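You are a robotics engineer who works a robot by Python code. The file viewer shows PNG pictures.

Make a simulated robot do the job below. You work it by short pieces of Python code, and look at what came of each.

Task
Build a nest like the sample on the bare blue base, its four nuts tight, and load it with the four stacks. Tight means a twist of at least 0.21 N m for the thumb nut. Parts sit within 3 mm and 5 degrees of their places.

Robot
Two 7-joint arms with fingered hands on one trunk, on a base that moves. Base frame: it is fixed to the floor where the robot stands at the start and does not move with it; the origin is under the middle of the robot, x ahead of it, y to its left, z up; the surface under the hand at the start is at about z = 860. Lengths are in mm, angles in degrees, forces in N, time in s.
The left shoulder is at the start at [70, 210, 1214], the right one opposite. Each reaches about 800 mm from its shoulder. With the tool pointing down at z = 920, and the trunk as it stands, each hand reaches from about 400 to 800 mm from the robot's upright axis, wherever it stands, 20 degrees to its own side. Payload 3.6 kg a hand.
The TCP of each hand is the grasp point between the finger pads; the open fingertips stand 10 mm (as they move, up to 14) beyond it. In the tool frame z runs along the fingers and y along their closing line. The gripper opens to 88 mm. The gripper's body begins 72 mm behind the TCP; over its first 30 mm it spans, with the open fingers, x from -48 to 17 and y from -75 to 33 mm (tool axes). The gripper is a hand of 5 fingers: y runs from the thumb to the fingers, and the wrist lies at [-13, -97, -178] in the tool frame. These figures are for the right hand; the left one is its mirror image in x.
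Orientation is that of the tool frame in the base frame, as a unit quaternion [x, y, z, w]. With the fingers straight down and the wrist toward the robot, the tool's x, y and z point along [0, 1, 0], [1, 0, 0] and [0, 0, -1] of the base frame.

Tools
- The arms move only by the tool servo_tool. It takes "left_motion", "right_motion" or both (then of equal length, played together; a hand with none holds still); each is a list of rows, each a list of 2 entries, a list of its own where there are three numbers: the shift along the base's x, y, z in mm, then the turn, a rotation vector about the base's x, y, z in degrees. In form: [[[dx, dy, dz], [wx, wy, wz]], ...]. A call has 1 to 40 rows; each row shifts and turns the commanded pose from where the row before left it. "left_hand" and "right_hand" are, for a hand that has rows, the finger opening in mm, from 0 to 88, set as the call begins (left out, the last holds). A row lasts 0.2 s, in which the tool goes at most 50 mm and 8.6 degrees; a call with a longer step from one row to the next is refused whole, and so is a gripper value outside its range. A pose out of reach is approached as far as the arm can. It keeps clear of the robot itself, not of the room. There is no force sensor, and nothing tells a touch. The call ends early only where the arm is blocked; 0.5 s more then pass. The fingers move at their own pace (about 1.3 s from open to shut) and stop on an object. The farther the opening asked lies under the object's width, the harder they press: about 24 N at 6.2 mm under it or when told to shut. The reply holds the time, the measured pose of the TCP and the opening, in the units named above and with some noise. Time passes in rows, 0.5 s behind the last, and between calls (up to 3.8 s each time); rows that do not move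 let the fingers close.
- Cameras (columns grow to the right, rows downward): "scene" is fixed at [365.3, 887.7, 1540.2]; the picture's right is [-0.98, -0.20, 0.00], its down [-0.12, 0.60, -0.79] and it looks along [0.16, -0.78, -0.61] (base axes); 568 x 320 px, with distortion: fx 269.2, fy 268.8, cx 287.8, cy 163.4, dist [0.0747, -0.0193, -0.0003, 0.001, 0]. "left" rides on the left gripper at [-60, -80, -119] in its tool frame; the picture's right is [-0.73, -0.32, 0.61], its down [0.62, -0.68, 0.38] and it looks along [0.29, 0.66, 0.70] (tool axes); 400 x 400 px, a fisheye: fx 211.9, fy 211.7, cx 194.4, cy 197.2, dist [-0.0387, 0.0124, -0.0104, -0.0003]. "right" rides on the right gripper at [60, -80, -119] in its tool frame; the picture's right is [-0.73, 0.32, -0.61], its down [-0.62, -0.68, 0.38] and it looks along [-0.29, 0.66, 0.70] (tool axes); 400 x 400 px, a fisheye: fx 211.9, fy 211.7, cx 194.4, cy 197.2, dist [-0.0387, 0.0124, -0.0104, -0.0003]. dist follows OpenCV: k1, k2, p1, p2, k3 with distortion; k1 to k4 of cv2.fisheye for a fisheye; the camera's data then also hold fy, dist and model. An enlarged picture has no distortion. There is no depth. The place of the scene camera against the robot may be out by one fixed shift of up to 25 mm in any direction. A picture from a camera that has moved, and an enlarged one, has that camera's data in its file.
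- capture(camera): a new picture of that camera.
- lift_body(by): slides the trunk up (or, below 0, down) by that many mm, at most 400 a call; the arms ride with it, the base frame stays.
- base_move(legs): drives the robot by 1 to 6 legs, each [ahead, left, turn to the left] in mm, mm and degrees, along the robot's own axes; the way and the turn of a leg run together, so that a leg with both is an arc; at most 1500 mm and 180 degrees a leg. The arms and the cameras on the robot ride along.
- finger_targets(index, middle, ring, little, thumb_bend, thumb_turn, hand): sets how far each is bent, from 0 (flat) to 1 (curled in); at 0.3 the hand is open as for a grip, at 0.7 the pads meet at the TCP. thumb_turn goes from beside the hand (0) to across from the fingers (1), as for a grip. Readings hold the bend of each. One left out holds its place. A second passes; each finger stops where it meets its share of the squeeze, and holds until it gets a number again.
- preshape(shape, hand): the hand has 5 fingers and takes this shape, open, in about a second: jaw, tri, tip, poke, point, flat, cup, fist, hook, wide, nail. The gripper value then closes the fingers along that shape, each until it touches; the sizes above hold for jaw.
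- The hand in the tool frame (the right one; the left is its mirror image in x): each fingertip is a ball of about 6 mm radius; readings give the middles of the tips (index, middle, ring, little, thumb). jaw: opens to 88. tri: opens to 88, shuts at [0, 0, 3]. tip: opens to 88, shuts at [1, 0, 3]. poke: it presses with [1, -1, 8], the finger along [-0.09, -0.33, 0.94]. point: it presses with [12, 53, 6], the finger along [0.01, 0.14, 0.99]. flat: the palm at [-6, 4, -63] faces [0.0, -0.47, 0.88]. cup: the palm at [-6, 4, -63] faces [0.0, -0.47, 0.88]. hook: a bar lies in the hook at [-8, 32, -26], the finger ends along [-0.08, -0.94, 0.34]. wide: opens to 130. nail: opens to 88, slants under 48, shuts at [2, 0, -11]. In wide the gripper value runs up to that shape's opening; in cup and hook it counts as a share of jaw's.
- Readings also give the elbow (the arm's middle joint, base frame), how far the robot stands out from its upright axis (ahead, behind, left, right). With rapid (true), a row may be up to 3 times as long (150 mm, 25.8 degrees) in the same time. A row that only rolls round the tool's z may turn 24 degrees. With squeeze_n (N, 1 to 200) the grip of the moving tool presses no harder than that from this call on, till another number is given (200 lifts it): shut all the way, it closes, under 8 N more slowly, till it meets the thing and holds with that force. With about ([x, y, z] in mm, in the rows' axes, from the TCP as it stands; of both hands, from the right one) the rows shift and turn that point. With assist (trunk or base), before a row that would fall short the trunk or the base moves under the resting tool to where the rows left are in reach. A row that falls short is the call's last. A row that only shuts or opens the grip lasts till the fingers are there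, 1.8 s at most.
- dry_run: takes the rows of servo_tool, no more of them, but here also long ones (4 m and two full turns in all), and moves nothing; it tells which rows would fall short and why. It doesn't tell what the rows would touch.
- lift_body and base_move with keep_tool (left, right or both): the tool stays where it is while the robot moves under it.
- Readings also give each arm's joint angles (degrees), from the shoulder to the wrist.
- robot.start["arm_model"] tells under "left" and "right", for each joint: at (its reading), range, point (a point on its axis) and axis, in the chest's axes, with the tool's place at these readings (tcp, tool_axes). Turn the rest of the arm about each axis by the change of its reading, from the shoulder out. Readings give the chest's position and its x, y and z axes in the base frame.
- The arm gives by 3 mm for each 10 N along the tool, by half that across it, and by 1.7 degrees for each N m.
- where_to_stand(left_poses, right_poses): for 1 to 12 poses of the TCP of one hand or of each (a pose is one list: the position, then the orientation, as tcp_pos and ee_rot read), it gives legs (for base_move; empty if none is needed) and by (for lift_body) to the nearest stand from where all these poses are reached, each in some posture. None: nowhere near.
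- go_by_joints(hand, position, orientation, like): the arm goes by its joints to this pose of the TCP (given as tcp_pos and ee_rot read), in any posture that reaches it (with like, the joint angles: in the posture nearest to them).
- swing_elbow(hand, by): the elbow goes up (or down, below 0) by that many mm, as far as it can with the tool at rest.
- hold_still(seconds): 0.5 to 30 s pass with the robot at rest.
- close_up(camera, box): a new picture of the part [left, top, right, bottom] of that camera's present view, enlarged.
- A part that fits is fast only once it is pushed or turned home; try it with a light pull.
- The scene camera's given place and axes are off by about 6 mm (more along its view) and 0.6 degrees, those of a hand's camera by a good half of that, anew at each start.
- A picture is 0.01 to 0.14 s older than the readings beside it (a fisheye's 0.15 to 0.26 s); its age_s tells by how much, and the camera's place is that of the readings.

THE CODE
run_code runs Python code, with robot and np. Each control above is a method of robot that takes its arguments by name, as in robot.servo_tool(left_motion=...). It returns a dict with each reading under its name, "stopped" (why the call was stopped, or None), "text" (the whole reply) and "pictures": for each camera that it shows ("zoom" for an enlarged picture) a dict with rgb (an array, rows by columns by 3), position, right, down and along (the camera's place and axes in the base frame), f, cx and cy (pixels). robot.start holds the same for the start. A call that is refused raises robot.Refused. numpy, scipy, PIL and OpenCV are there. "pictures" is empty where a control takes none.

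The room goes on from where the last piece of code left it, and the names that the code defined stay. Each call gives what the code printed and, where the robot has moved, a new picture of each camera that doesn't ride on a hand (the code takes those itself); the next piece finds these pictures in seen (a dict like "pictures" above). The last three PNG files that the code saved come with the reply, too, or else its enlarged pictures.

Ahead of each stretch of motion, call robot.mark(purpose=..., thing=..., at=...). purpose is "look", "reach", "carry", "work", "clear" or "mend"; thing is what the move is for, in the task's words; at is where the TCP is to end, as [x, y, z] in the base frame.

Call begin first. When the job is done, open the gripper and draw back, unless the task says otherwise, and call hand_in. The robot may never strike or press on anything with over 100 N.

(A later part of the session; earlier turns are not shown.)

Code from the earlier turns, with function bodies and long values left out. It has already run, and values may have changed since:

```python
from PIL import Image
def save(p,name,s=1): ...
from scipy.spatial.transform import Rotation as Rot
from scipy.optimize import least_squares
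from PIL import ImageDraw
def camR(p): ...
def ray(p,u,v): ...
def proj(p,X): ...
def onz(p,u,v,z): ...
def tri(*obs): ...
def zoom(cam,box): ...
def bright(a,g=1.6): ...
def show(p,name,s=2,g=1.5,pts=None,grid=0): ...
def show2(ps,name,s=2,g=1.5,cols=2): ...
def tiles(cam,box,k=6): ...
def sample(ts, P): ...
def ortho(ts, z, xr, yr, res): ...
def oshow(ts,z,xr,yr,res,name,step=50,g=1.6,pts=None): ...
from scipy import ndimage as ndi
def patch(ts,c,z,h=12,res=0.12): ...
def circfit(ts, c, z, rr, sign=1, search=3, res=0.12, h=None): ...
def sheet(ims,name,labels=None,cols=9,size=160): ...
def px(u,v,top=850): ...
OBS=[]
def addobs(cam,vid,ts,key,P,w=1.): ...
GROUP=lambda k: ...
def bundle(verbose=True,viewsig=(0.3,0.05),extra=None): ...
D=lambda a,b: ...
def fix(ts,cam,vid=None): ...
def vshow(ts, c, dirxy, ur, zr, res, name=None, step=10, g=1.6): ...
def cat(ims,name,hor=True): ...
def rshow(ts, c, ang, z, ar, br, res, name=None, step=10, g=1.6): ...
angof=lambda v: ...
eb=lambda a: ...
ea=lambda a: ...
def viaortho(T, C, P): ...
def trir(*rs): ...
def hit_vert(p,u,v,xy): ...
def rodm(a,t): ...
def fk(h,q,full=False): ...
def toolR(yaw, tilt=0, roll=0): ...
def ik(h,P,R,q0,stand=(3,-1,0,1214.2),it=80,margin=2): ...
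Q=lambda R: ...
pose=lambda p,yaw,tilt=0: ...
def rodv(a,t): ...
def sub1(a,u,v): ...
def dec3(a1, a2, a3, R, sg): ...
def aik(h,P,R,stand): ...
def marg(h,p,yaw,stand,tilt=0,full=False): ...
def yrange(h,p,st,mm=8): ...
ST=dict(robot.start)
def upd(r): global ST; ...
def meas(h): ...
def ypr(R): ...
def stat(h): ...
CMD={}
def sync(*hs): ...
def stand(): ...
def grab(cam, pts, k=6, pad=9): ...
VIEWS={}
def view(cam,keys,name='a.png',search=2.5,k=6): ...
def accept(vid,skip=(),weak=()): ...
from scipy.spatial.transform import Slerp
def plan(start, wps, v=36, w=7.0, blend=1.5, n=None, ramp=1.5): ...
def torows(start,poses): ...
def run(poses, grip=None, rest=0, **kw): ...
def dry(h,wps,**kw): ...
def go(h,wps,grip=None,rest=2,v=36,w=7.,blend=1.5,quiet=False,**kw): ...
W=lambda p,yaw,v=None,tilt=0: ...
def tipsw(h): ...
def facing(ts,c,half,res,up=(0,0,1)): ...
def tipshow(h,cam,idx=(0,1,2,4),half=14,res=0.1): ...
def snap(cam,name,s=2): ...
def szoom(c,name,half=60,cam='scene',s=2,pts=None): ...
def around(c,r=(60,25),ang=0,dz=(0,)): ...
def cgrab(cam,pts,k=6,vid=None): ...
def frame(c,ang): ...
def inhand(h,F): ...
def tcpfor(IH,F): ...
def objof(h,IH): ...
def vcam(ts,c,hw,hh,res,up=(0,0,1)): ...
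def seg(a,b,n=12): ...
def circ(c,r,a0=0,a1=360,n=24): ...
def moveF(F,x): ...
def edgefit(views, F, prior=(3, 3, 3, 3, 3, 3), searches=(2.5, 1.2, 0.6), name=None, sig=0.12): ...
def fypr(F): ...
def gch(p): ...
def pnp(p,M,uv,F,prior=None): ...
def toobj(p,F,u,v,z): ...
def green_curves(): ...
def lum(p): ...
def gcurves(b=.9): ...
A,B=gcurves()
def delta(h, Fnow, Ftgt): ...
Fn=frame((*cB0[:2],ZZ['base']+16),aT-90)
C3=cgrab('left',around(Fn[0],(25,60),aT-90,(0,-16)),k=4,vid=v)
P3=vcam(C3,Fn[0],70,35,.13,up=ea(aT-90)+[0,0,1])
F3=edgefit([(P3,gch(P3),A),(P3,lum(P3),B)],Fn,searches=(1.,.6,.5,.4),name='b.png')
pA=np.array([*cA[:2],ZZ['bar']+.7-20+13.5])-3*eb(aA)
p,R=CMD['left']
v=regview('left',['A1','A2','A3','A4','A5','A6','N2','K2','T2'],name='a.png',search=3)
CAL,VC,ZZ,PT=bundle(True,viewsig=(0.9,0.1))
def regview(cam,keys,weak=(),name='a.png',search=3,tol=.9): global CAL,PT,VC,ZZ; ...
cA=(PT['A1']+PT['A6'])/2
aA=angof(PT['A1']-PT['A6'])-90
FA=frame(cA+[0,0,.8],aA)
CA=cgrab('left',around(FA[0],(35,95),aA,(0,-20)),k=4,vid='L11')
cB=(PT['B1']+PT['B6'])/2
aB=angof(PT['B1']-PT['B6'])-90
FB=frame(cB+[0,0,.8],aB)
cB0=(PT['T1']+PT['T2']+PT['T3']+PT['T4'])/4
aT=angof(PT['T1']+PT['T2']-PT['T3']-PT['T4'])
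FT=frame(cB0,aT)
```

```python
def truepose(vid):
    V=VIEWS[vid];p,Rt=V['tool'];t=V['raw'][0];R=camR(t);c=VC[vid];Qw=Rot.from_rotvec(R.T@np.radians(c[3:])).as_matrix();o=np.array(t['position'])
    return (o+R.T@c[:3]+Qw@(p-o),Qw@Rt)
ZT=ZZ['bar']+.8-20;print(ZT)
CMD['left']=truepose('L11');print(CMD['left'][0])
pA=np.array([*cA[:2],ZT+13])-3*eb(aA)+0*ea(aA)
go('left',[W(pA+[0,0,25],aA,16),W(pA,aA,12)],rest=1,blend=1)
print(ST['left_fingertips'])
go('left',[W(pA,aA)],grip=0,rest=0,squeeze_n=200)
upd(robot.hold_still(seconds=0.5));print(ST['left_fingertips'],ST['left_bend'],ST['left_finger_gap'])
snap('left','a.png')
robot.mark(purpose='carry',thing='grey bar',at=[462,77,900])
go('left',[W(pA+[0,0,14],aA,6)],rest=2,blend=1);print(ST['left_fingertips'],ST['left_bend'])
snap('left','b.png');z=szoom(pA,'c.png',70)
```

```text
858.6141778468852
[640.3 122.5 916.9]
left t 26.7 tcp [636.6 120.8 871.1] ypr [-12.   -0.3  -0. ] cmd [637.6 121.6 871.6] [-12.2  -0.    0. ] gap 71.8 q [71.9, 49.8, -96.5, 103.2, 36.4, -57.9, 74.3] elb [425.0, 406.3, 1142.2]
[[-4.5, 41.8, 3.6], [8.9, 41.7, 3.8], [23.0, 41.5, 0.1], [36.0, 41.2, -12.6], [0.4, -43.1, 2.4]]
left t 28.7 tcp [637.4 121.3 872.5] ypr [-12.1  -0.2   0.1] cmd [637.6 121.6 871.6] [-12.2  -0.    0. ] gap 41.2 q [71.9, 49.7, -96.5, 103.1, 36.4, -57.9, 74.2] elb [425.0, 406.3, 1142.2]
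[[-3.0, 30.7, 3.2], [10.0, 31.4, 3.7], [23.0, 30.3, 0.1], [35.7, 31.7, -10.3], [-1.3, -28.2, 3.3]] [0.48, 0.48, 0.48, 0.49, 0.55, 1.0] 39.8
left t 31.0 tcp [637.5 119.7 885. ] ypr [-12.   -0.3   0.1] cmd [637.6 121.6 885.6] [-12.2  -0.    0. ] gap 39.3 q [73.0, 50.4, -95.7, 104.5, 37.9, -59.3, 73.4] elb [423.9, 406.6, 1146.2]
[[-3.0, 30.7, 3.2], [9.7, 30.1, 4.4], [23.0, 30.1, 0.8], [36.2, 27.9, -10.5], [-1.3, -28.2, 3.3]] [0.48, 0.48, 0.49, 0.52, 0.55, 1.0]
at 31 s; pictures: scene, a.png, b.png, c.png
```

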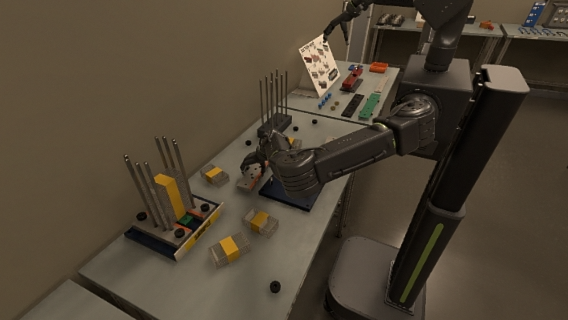

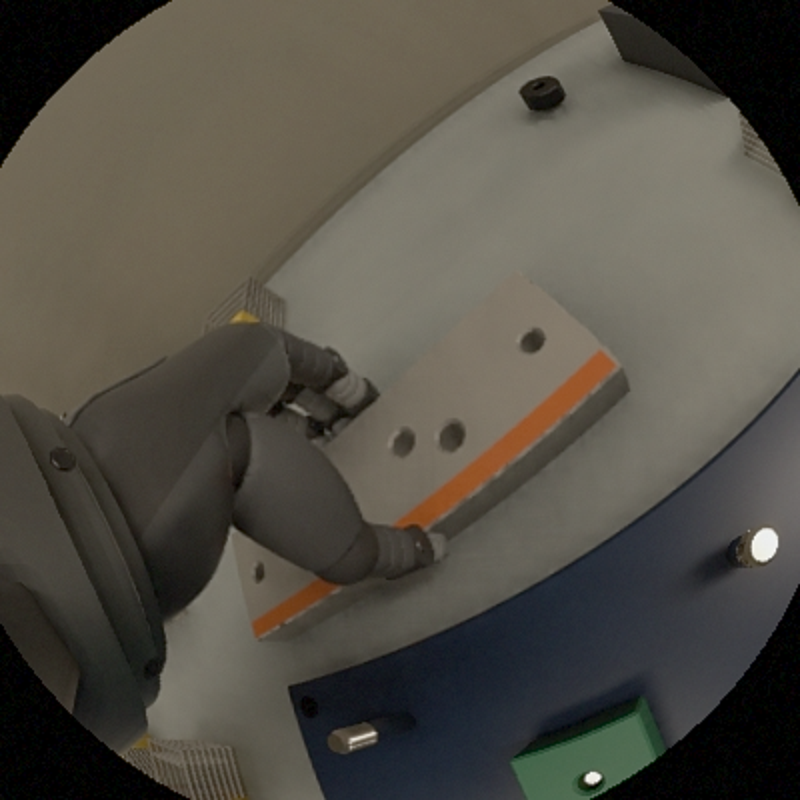

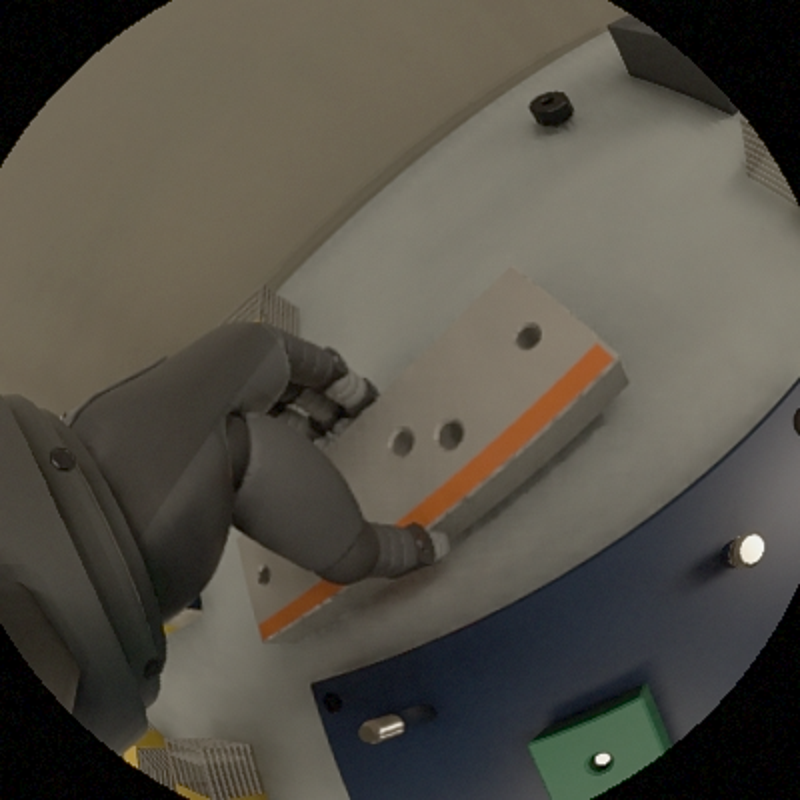

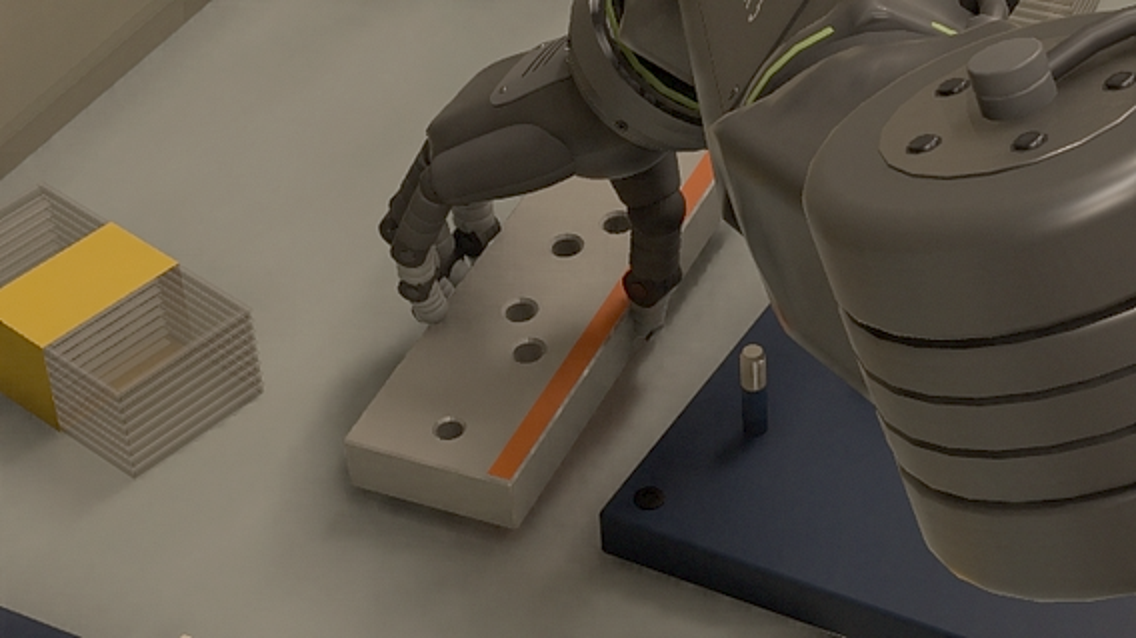

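```python
def och(p):
    a=p['rgb'];return (a[...,0]-a[...,2])/(a.sum(2)+15)
def darkblobs(p,F,holes,search=4):
    out=[]
    for hx,hy,r in holes:
        c=F[0]+F[1]@[hx,hy,-.8];P,rr,s,im=circfit([p],c,c[2],(r-.9,r+.2),search=search);out.append(proj(p,P)[0])
    return out
def barfit(C,F,sgn=1,name='b.png',init=True):
    # sgn=+1 left hand (free end at -y), -1 right hand
    p=vcam(C,F[0]+F[1]@[0,-sgn*18,0],125,50,.17,up=F[1][:,0]+[0,0,1])
    holes=[(0,-74*sgn,4.3),(-7,-33.5*sgn,5.1),(4,-17*sgn,5.1),(0,74*sgn,4.3)]
    if init:
        uv=darkblobs(p,F,holes);F=pnp(p,[(a,b,-.8) for a,b,_ in holes],uv,F,prior=(2,2,2,1,1,1))
    y=lambda a:a*sgn
    O=[(seg((-20,y(-86),0),(-20,y(-8),0),16),-sgn),(seg((-28,y(-86),0),(-28,y(-12),0),16),sgn),(seg((-21,y(-88),0),(-27,y(-88),0),5),-sgn),(seg((-20,y(50),0),(-20,y(85),0),8),-sgn),(seg((-28,y(50),0),(-28,y(85),0),8),sgn),(seg((-21,y(88),0),(-27,y(88),0),5),sgn)]
    O=[(a,-b*-1 if 0 else -b) for a,b in O]
    F=edgefit([(p,och(p),O)],F,searches=(2,1),prior=(2,2,2,2,.6,2))
    L=[(circ((a,b,0),r+1.02),0) for a,b,r in holes[:3]]
    Li=[(circ((a,b,-1.0),r,-20,110,10) if sgn>0 else circ((a,b,-1.0),r,-110,20,10),0) for a,b,r in holes]
    Bt=[(seg((-29,y(-86),-19.2),(-29,y(-20),-19.2),10),0)]
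    F=edgefit([(p,och(p),O),(p,lum(p),L+Li+Bt)],F,searches=(.7,.5,.35),name=name);return F,p
sync('left');Fn=frame(cA+[0,0,14],aA);C=cgrab('left',around(Fn[0],(35,95),aA,(0,-20)),k=4)
F,p=barfit(C,Fn);print(F[0],fypr(F),inhand('left',F)[0])
```

```text
pnp px [-0.2, 3.2, -0.1, -0.4, 0.3, -5.3, 0.1, 2.5, 0.4, -1.0, 0.9, 0.5, 1.0, 1.6]
fit [0.03, 1.76, 0.63, -1.66, -0.15, 0.31] med 0.49 rms 0.64
fit [-0.11, -0.61, -0.12, 0.52, -0.19, 0.79] med 0.26 rms 0.28
[638.9 123.7 894.2] [-9.5, 0.54, -0.77] [ 4.2  0.5 -9.2]
at 31 s; pictures: b.png
```

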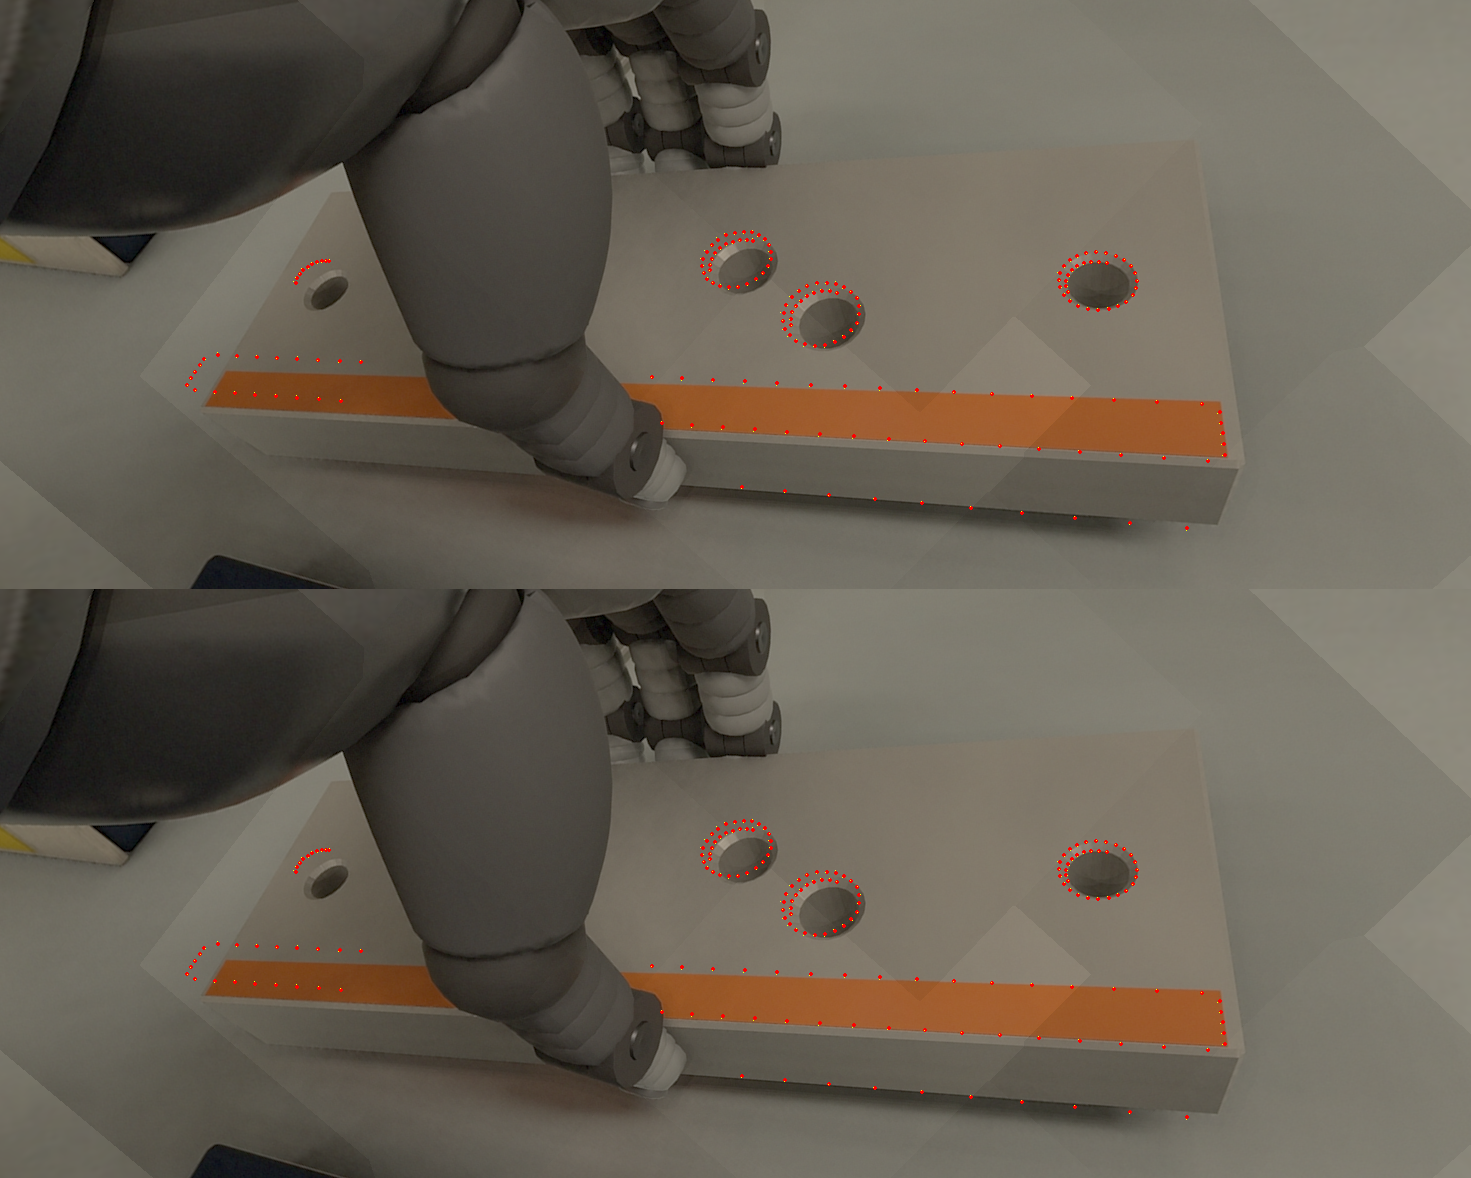

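```python
def barfit(C,F,sgn=1,name='b.png',init=True):
    p=vcam(C,F[0]+F[1]@[0,-sgn*18,0],125,50,.17,up=F[1][:,0]+[0,0,1]);y=lambda a:a*sgn
    holes=[(0,-74*sgn,4.3),(-7,-33.5*sgn,5.1),(4,-17*sgn,5.1),(0,74*sgn,4.3)]
    if init:
        m=ndi.binary_opening(ndi.gaussian_filter(och(p),1)>.25,iterations=2);yy,xx=np.nonzero(m)
        ln=proj(p,[F[0]+F[1]@[-24,-88,0],F[0]+F[1]@[-24,88,0]]);t=(ln[1]-ln[0])/np.linalg.norm(ln[1]-ln[0]);ok=np.abs((xx-ln[0,0])*t[1]-(yy-ln[0,1])*t[0])<90;xx,yy=xx[ok],yy[ok];X=xx*sgn
        cs=[(xx[i],yy[i]) for i in(np.argmax(X-yy),np.argmax(X+yy),np.argmin(X+1.6*yy),np.argmin(X-yy))];M=[(-20,y(-88),0),(-28,y(-88),0),(-20,y(88),0),(-28,y(88),0)]
        F=pnp(p,M,cs,F,prior=(4,4,4,3,3,3))
        uv=darkblobs(p,F,holes[:3],3);F=pnp(p,M+[(a,b,-.8) for a,b,_ in holes[:3]],cs+uv,F,prior=(4,4,4,3,3,3))
    O=[(seg((-20,y(-86),0),(-20,y(-8),0),16),sgn),(seg((-28,y(-86),0),(-28,y(-12),0),16),-sgn),(seg((-21,y(-88),0),(-27,y(-88),0),5),-sgn),(seg((-20,y(50),0),(-20,y(85),0),8),sgn),(seg((-28,y(50),0),(-28,y(85),0),8),-sgn),(seg((-21,y(88),0),(-27,y(88),0),5),sgn)]
    L=[(circ((a,b,0),r+1.02,130,330,12) if sgn>0 else circ((a,b,0),r+1.02,30,230,12),0) for a,b,r in holes[:3]]
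    Li=[(circ((a,b,-1.0),r,-20,110,10) if sgn>0 else circ((a,b,-1.0),r,-110,20,10),0) for a,b,r in holes]
    Bt=[(seg((-29,y(-86),-19.2),(-29,y(-20),-19.2),10),0)]
    F=edgefit([(p,och(p),O),(p,lum(p),L+Li+Bt)],F,searches=(.8,.5,.35),name=name)
    if name: im=Image.open(name);im.crop((0,0,im.width,im.height//2)).save(name)
    return F,p
F,p=barfit(C,Fn);print(F[0],fypr(F),inhand('left',F)[0])
```

```text
pnp px [1.2, -3.4, -2.1, 2.8, 16.4, -16.1, -14.7, 16.4, -0.4, -0.5, 6.6, 3.7, -2.3, 1.0]
pnp px [1.7, 2.2, -2.3, 9.0, 16.7, -17.8, -14.4, 14.8, -7.2, -14.5, 22.3, -13.6, -16.9, 18.8, -0.1, -0.0, 0.1, -0.0, -0.1, -0.1]
fit [-0.05, -0.28, -0.35, 0.71, 1.03, 0.64] med 0.29 rms 0.26
[636.4 122.2 918.2] [-9.42, -3.94, 12.67] [  2.3  -1.8 -33.2]
at 31 s; pictures: b.png
```

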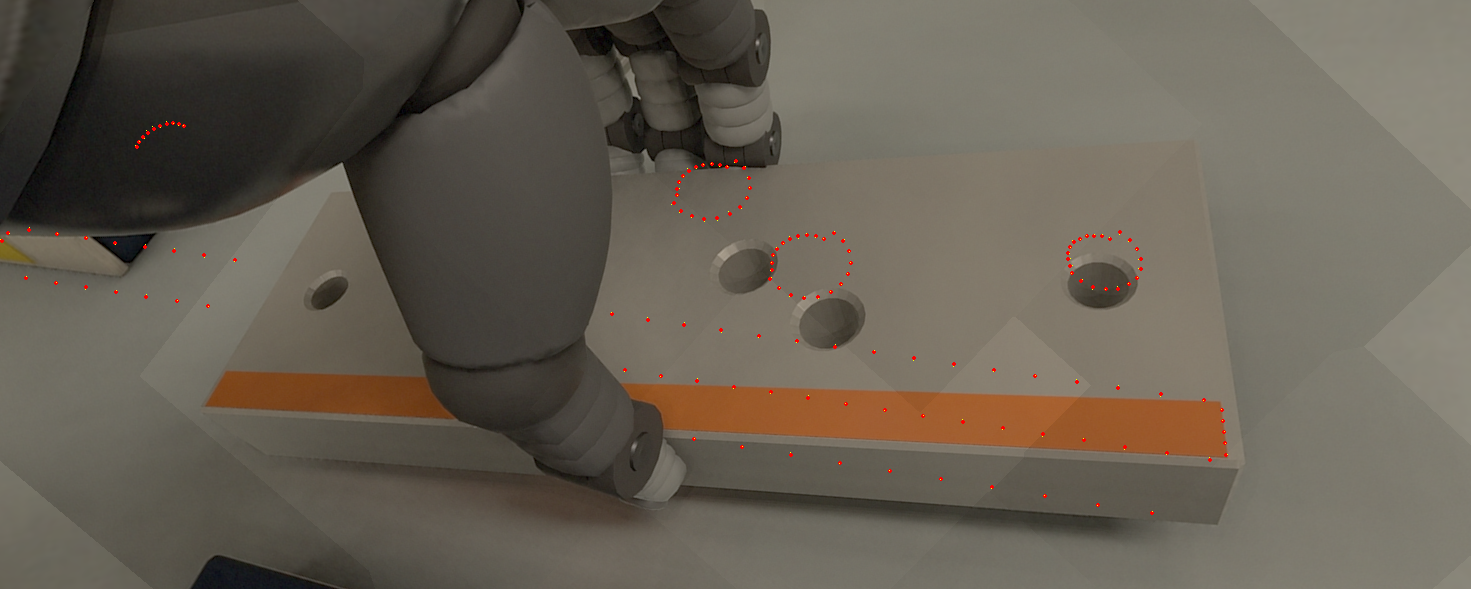

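```python
def och(p):
    a=p['rgb'];return (a[...,0]-a[...,1])/(a.sum(2)+15)*2
o=och(p);print(o[420,900],o[390,300],o[255,20],o[300,900])
F,p=barfit(C,Fn);print(F[0],fypr(F),inhand('left',F)[0])
```

```text
0.7117916 0.7710727 0.2211771 0.07161954
pnp px [0.5, -0.1, -0.5, 0.1, 0.3, -0.5, -0.3, 0.5, 0.4, -0.4, -0.6, -0.3, 0.4, 1.3]
pnp px [0.7, -0.5, -0.6, 0.5, 0.5, -0.2, -0.5, 0.5, -0.4, 0.5, 0.0, -0.9, 0.3, -0.0, -0.1, 0.1, 0.2, -0.3, 0.2, -0.2]
fit [-0.11, -0.0, 0.38, -0.13, -1.11, 0.09] med 0.05 rms 0.14
[639.4 123.3 890.7] [-8.73, 0.43, -1.79] [ 3.9  1.1 -5.7]
at 31 s; pictures: b.png
```

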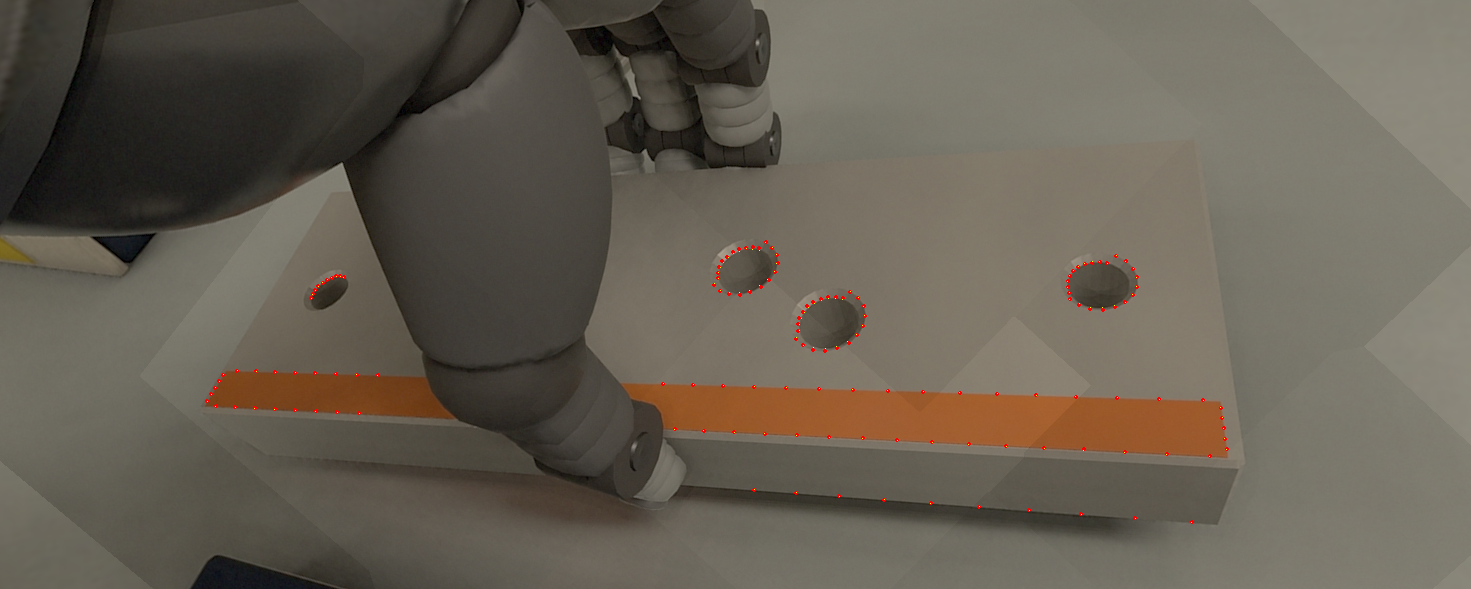

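```python
IH=inhand('left',F);cR=(PT['T2']+PT['T4'])/2
hov=tcpfor(IH,frame((*cR[:2],ZZ['stud']+20+7),aT-90));print(hov[0],ypr(hov[1]))
p0,R0=CMD['left'];Rm=Slerp([0,1],Rot.from_matrix([R0,hov[1]]))
go('left',[(p0+[0,0,55],Rm(.05).as_matrix(),16),(hov[0]+[6,0,18],Rm(.97).as_matrix()),(hov[0],hov[1],9)],rest=4,v=26,w=6)
v=regview('left',['K1','K3','K4','T1','T3','B1','B2','B3','B4','K2'],weak=('B1','B2','B3','B4','T1'))
Fn=objof('left',IH);C=cgrab('left',around(Fn[0],(35,95),aT-90,(0,-20)),k=4,vid=v)
F,p=barfit(C,Fn);print(F[0],fypr(F),inhand('left',F)[0])
print(PT['T2'],PT['T4'],[F[0]+F[1]@[0,s*74,-20] for s in(1,-1)])
snap('left','c.png')
```

```text
[459.6  79.6 930.1] [-107.5    0.1    1.9]
left t 36.3 tcp [458.   80.7 930.3] ypr [-107.4    0.1    1.5] cmd [459.6  79.6 930.1] [-107.5    0.1    1.9] gap 39.3 q [83.0, 58.7, -102.1, 121.2, 100.0, -44.9, -41.4] elb [405.2, 443.5, 1179.3]
L12 ['K4', 'T1', 'T3', 'B1', 'B2', 'B3', 'B4', 'K2']
L12 skip ['K4', 'T1', 'K2'] [-0.22, 0.28, 0.22, 0.0, 0.0, 0.02]
pnp px [1.0, 0.2, -0.9, -0.2, 0.3, -0.4, -0.4, 0.4, -0.1, -0.5, -0.6, 0.0, -0.2, -0.1]
pnp px [1.6, -0.6, -1.2, 0.8, 0.6, 0.0, -0.7, 0.4, -1.0, 0.5, 0.2, -1.4, 0.6, 0.3, 0.2, 0.2, 0.4, 0.3, 0.5, -0.3]
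fit [-0.01, 0.37, 0.67, -0.84, 0.39, -0.08] med 0.05 rms 0.14
[461.7  77.8 936.2] [-105.36, -0.17, -1.51] [ 4.5  1.6 -5.7]
[534.5  59.3 908.9] [391.   95.8 908.9] [array([532.5,  58.3, 914.2]), array([389.8,  97.5, 918.1])]
at 36 s; pictures: scene, a.png, b.png, c.png
```

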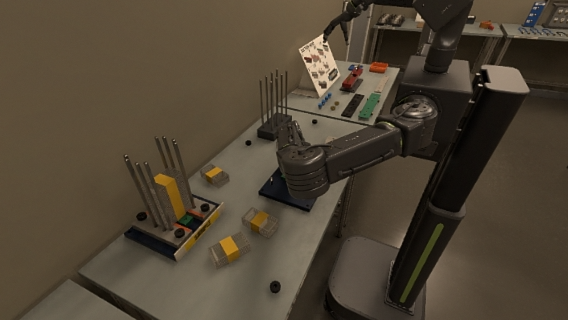

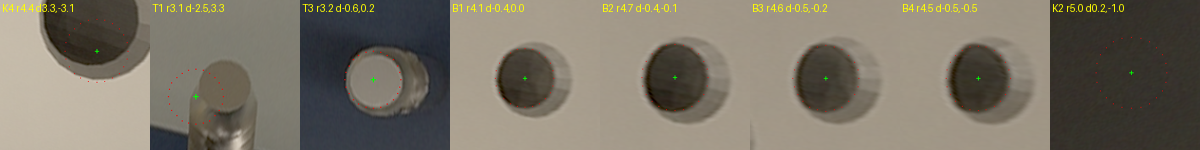

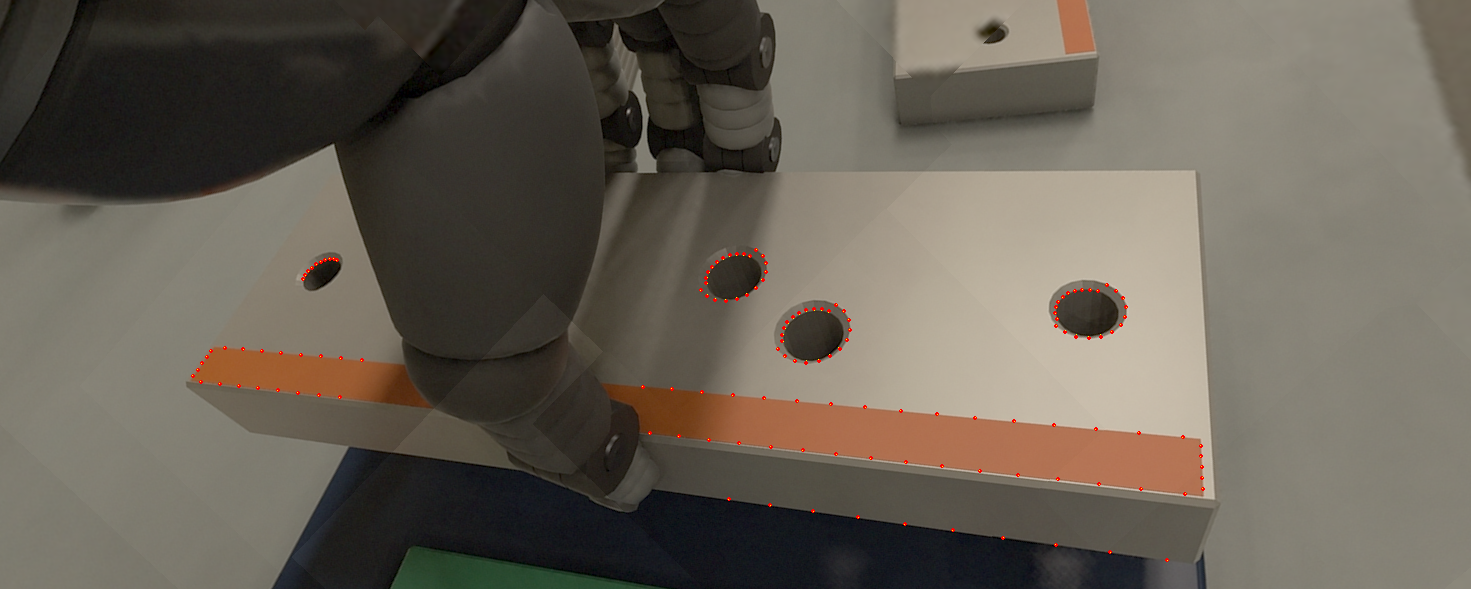

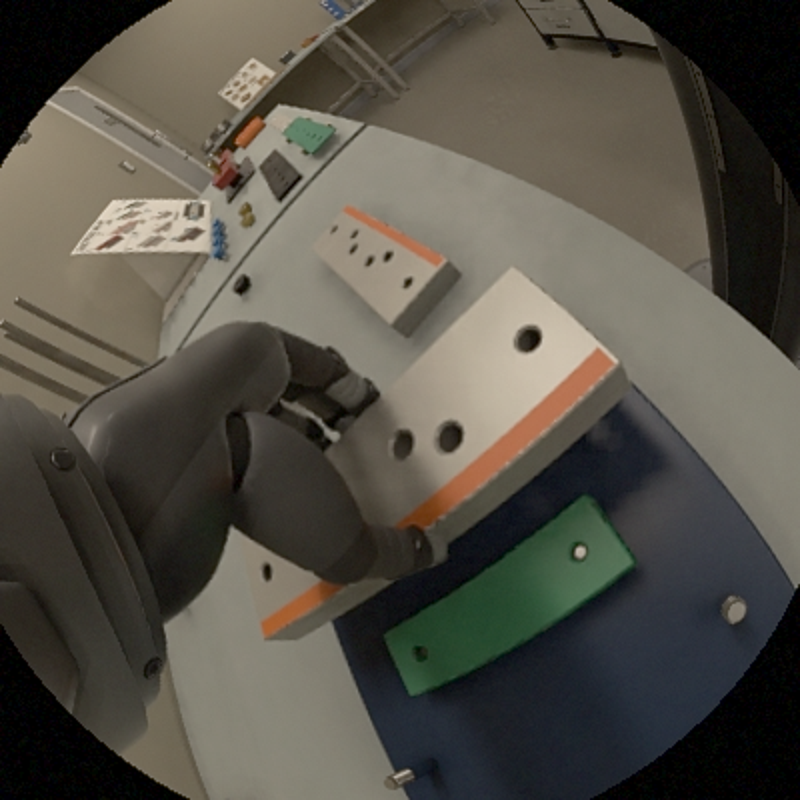

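```python
def refcheck(cam,vid,name='a.png'):
    cB0=(PT['T1']+PT['T2']+PT['T3']+PT['T4'])/4;aT=angof(PT['T1']+PT['T2']-PT['T3']-PT['T4']);zg=ZZ['base']+16.1
    pts=[np.array([*PT['D1'][:2],zg]),np.array([*PT['D2'][:2],zg]),PT['T1'],PT['T2'],PT['T3'],PT['T4']]
    C=cgrab(cam,pts,vid=vid);ims=[]
    for P in pts:
        im=Image.fromarray(bright(patch(C,P,P[2],8,.07),1.9));d=ImageDraw.Draw(im);c=8/.07;r=(4.1 if P[2]<900 else 3.15)/.07
        for t in np.radians(np.arange(0,360,15)): d.ellipse([c+r*np.cos(t)-1,c+r*np.sin(t)-1,c+r*np.cos(t)+1,c+r*np.sin(t)+1],fill=(255,0,0))
        ims.append(im)
    cat(ims,name)
refcheck('left',v)
```

```text
at 36 s; pictures: a.png
```

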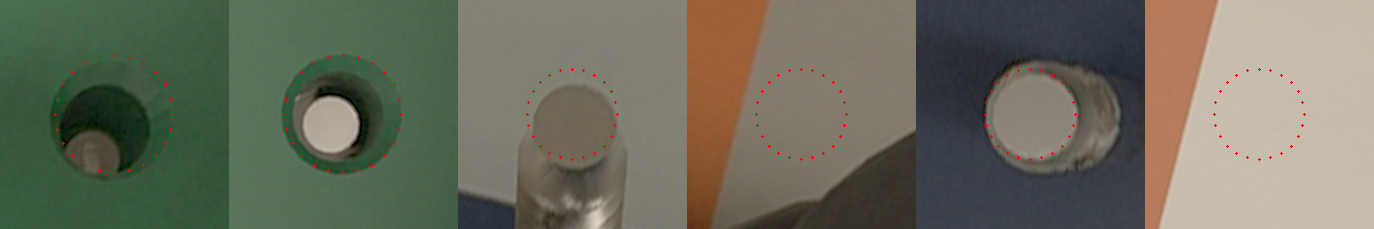

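```python
cB0=(PT['T1']+PT['T2']+PT['T3']+PT['T4'])/4;aT=angof(PT['T1']+PT['T2']-PT['T3']-PT['T4']);ZB=ZZ['base']-.2
FT=frame((*cB0[:2],ZB),aT);bw=lambda a,b,z=0:FT[0]+FT[1]@np.array([a,b,z],float);print(FT[0],aT)
LM={}  # landmark: (point, radius range, sign, weight)
for k,(a,b) in dict(T1=(74,55),T2=(74,-55),T3=(-74,55),T4=(-74,-55)).items(): LM[k]=(bw(a,b,ZZ['stud']-ZB),(2.85,3.1),0,1)
for k,(a,b) in dict(K1=(88,98),K2=(88,-98),K3=(-88,98),K4=(-88,-98)).items(): LM[k]=(bw(a,b,.2),(4.8,5.15),0,1)
for k,a in dict(E1=40,E2=-40).items(): LM[k]=(bw(a,0,16.2),(4.0,4.25),0,.8)
for k in PT:
    if k[0]=='B': LM[k]=(PT[k],(3.8,5.2),1,.35)
    if k[0]=='N': LM[k]=(PT[k],(3.5,5.2),1,.3)
def regist(cam,keys,name='a.png',search=2.5,tol=.45,sig=(1.,.12)):
    raw,ok=grab(cam,[LM[k][0] for k in keys]);C=fix(raw,cam);keys=[k for k,o in zip(keys,ok) if o];c0=C[0];o=c0['position'];R=camR(c0);D=[];ims=[];Pf=[]
    for k in keys:
        P,r,s,im=circfit(C,LM[k][0],LM[k][0][2],LM[k][1],sign=LM[k][2],search=search);d=P-o;D.append(d/np.linalg.norm(d));ims.append(im);Pf.append(P)
    X=np.array([LM[k][0] for k in keys]);w=np.array([LM[k][3] for k in keys]);D=np.array(D)
    def err(x):
        q=X-o-x[:3];n=np.linalg.norm(q,axis=1)[:,None];return q-n*(D@Rot.from_rotvec(np.radians(x[3:])).as_matrix().T)
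    def solve(use): return least_squares(lambda x:np.r_[(err(x)*(w*use)[:,None]/.12).ravel(),x[:3]/sig[0],x[3:]/sig[1]],np.zeros(6),loss='soft_l1').x
    dd=(np.array(Pf)-X)[:,:2];sc=[(w*(np.linalg.norm(dd-x,axis=1)<1.)).sum()-.05*np.linalg.norm(x) for x in dd];use=np.linalg.norm(dd-dd[np.argmax(sc)],axis=1)<1.2
    for _ in range(2):
        x=solve(use);e=np.linalg.norm(err(x),axis=1);use=e<tol/np.sqrt(w)
    x=solve(use);e=np.linalg.norm(err(x),axis=1)
    if name: sheet(ims,name,['%s %.2f%s'%(k,ee,'' if u else ' X') for k,ee,u in zip(keys,e,use)],cols=10,size=130)
    print('reg',cam,np.round(x,2).tolist(),{k:round(float(ee),2) for k,ee,u in zip(keys,e,use) if u})
    Qw=Rot.from_rotvec(np.radians(x[3:])).as_matrix();reg=dict(o=o,t=x[:3],Q=Qw,cam=cam)
    if cam!='scene': p,Rt=meas(cam);reg['tool']=(o+x[:3]+Qw@(p-o),Qw@Rt)
    return reg
def rgrab(reg,pts,k=6):
    out=[]
    for t in cgrab(reg['cam'],pts,k):
        t['position']=t['position']+reg['t']
        for a in('right','down','along'): t[a]=reg['Q']@t[a]
        out.append(t)
    return out
def inh(T,F): return (T[1].T@(F[0]-T[0]),T[1].T@F[1])
def obj(T,IH): return (T[0]+T[1]@IH[0],T[1]@IH[1])
rg=regist('left',['T1','T3','E1','E2','B1','B2','B3','B4','B6'])
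C=rgrab(rg,around(F[0],(35,95),aT-90,(0,-20)),k=4);F,p=barfit(C,F);print(F[0],fypr(F))
print(LM['T2'][0],LM['T4'][0],[F[0]+F[1]@[0,s*74,-20] for s in(1,-1)])
```

```text
[476.3 130.9 877. ] -14.249558849441582
reg left [0.05, -0.43, 0.39, 0.12, -0.12, -0.01] {'T1': 0.2, 'T3': 0.11, 'E1': 0.11, 'E2': 0.06, 'B1': 0.06, 'B2': 0.1, 'B3': 0.05, 'B4': 0.04, 'B6': 0.3}
pnp px [0.8, 0.1, -0.8, -0.1, 0.6, -0.6, -0.6, 0.6, -0.1, -0.3, -0.3, -0.1, -0.4, 0.2]
pnp px [1.2, -0.3, -0.9, 0.5, 0.9, -0.2, -1.0, 0.5, -0.8, 0.2, 0.3, -0.7, 0.3, -0.0, 0.1, 0.2, 0.2, 0.4, 0.3, -0.2]
fit [-0.03, 0.22, 0.46, -0.68, 0.3, -0.05] med 0.05 rms 0.14
[461.5  77.7 936.5] [-105.38, 0.12, -1.38]
[534.5  59.4 908.9] [391.   95.8 908.9] [array([532.4,  58.2, 914.7]), array([389.7,  97.5, 918.3])]
at 36 s; pictures: a.png, b.png
```

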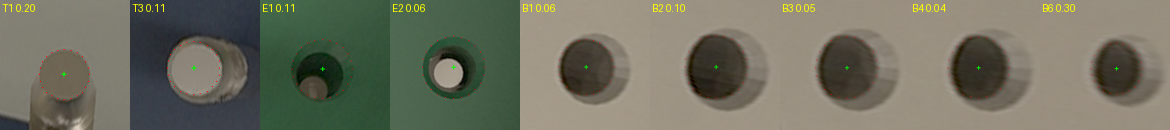

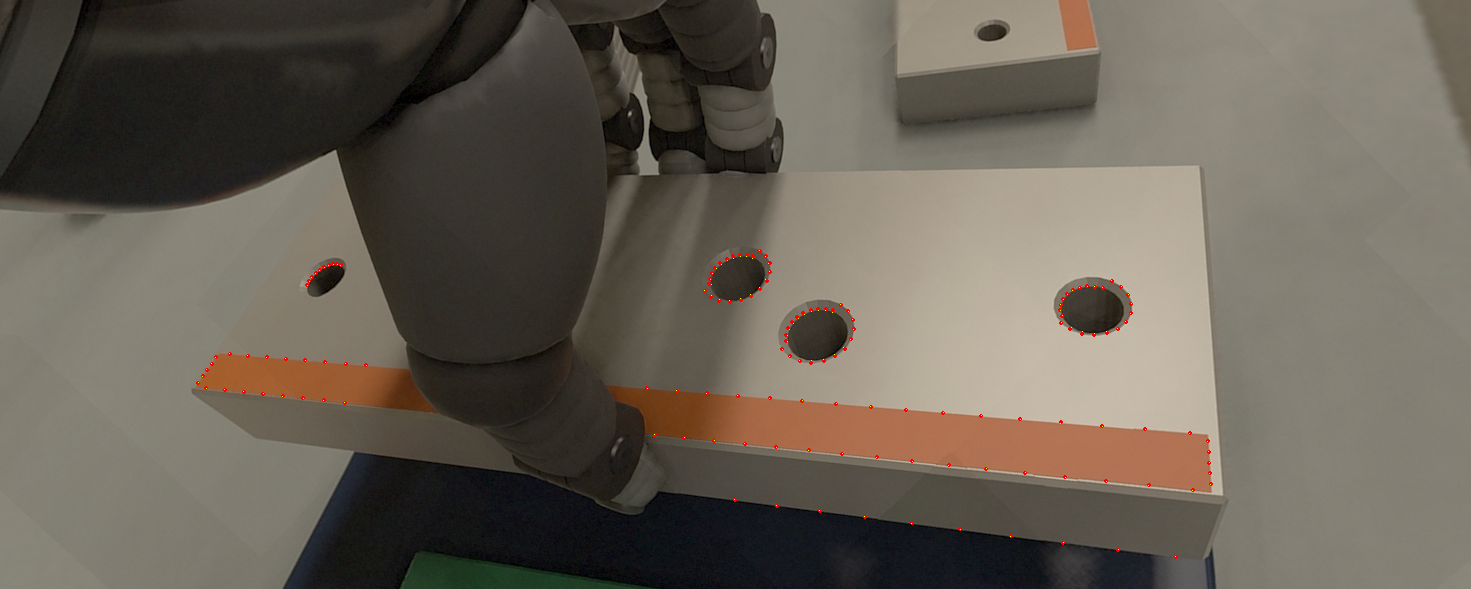

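```python
F=moveF(F,np.array([0,-.1,-.2,.3,-.1,0]));IH=inh(rg['tool'],F);CMD['left']=rg['tool']
t1=tcpfor(IH,frame(bw(0,-55,ZZ['stud']-ZB+20+2),aT-90))
go('left',[(t1[0],t1[1],2.5)],rest=3,w=1,blend=1)
rg=regist('left',['T1','T3','E1','E2','B1','B2','B3','B4','B6'])
Fn=obj(rg['tool'],IH);C=rgrab(rg,around(Fn[0],(35,95),aT-90,(0,-20)),k=4);F,p=barfit(C,Fn);print(F[0],fypr(F),Fn[0],fypr(Fn))
print(LM['T2'][0],LM['T4'][0],[F[0]+F[1]@[0,s*74,-20] for s in(1,-1)])
```

```text
left t 37.8 tcp [458.8  80.3 924.4] ypr [-106.7    0.4    2.7] cmd [459.6  80.4 925.1] [-106.3    0.4    3. ] gap 39.4 q [82.2, 59.2, -102.4, 121.7, 97.8, -43.0, -40.8] elb [404.8, 445.1, 1180.3]
reg left [-0.62, -1.15, -0.54, 0.09, -0.02, 0.07] {'T1': 0.15, 'T3': 0.12, 'E1': 0.09, 'E2': 0.1, 'B1': 0.09, 'B2': 0.12, 'B3': 0.09, 'B4': 0.01, 'B6': 0.36}
pnp px [0.6, -0.0, -0.6, -0.0, 0.7, -0.7, -0.7, 0.7, -0.1, 0.1, -0.2, -0.1, -0.7, 0.4]
pnp px [1.1, -1.0, -0.9, 1.0, 0.9, -0.3, -1.0, 0.7, -0.8, 0.6, 0.1, -1.1, 0.6, 0.0, 0.2, 0.2, 0.5, 0.2, 0.5, -0.3]
fit [-0.03, 0.27, 0.58, -0.77, 0.41, -0.13] med 0.05 rms 0.14
[461.9  78.1 931.1] [-104.42, -0.31, 0.02] [461.5  76.6 929.5] [-104.6, 0.04, -0.26]
[534.5  59.4 908.9] [391.   95.8 908.9] [array([533.6,  59.5, 911.1]), array([390.2,  96.4, 911. ])]
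at 38 s; pictures: scene, a.png, b.png
```

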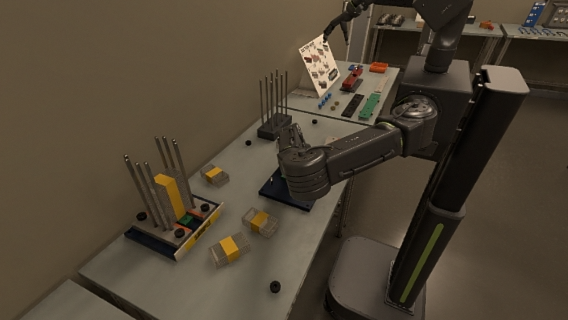

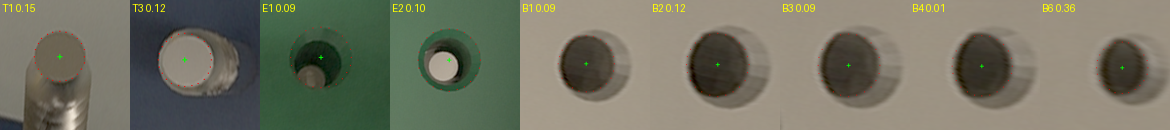

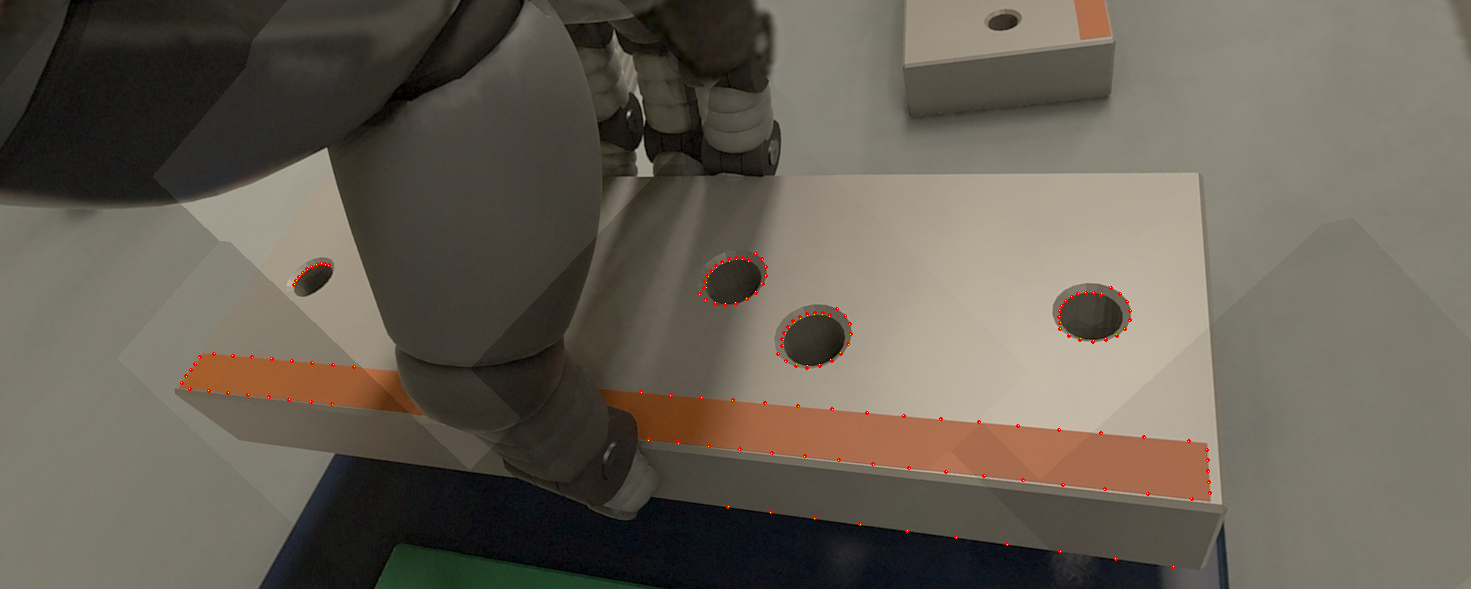

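```python
for vid in ['L3','L5','L6','L7','L8','L9','L10','L11','L12','R4']:
    V=VIEWS[vid];p_,R_=V['tool'];t=V['raw'][0];print(vid,R_.T@(t['position']-p_),np.round(R_.T@t['along'],4).tolist(),np.round(R_.T@t['right'],4).tolist())
f=robot.capture(camera='left');print(f['text']);t=f['pictures']['left'];p_,R_=meas('left');print(R_.T@(t['position']-p_))
```

```text
L3 [ -60.   -82.1 -119.1] [0.2899, 0.6562, 0.6966] [-0.7247, -0.3248, 0.6076]
L5 [ -60.8  -80.8 -120. ] [0.2883, 0.6556, 0.6979] [-0.7277, -0.3237, 0.6047]
L6 [ -60.   -80.4 -119.8] [0.2876, 0.6586, 0.6954] [-0.7267, -0.323, 0.6064]
L7 [ -61.1  -77.6 -119.2] [0.2915, 0.6555, 0.6967] [-0.7242, -0.3246, 0.6084]
L8 [ -60.   -78.5 -118.1] [0.2916, 0.6565, 0.6957] [-0.7264, -0.3213, 0.6076]
L9 [ -59.8  -79.3 -117.9] [0.2906, 0.6565, 0.6961] [-0.7256, -0.323, 0.6076]
L10 [ -61.1  -80.2 -118.4] [0.291, 0.6583, 0.6942] [-0.7269, -0.3196, 0.6079]
L11 [ -60.9  -80.7 -119.5] [0.2902, 0.6563, 0.6965] [-0.7257, -0.3236, 0.6071]
L12 [ -60.8  -79.1 -118.9] [0.2912, 0.6574, 0.6949] [-0.7261, -0.3211, 0.608]
R4 [  59.6  -79.1 -119.1] [-0.2909, 0.6581, 0.6944] [-0.7257, 0.3214, -0.6084]
taken
[ -60.8  -80.7 -119.9]
at 38 s; pictures: none, as the robot has not moved
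```

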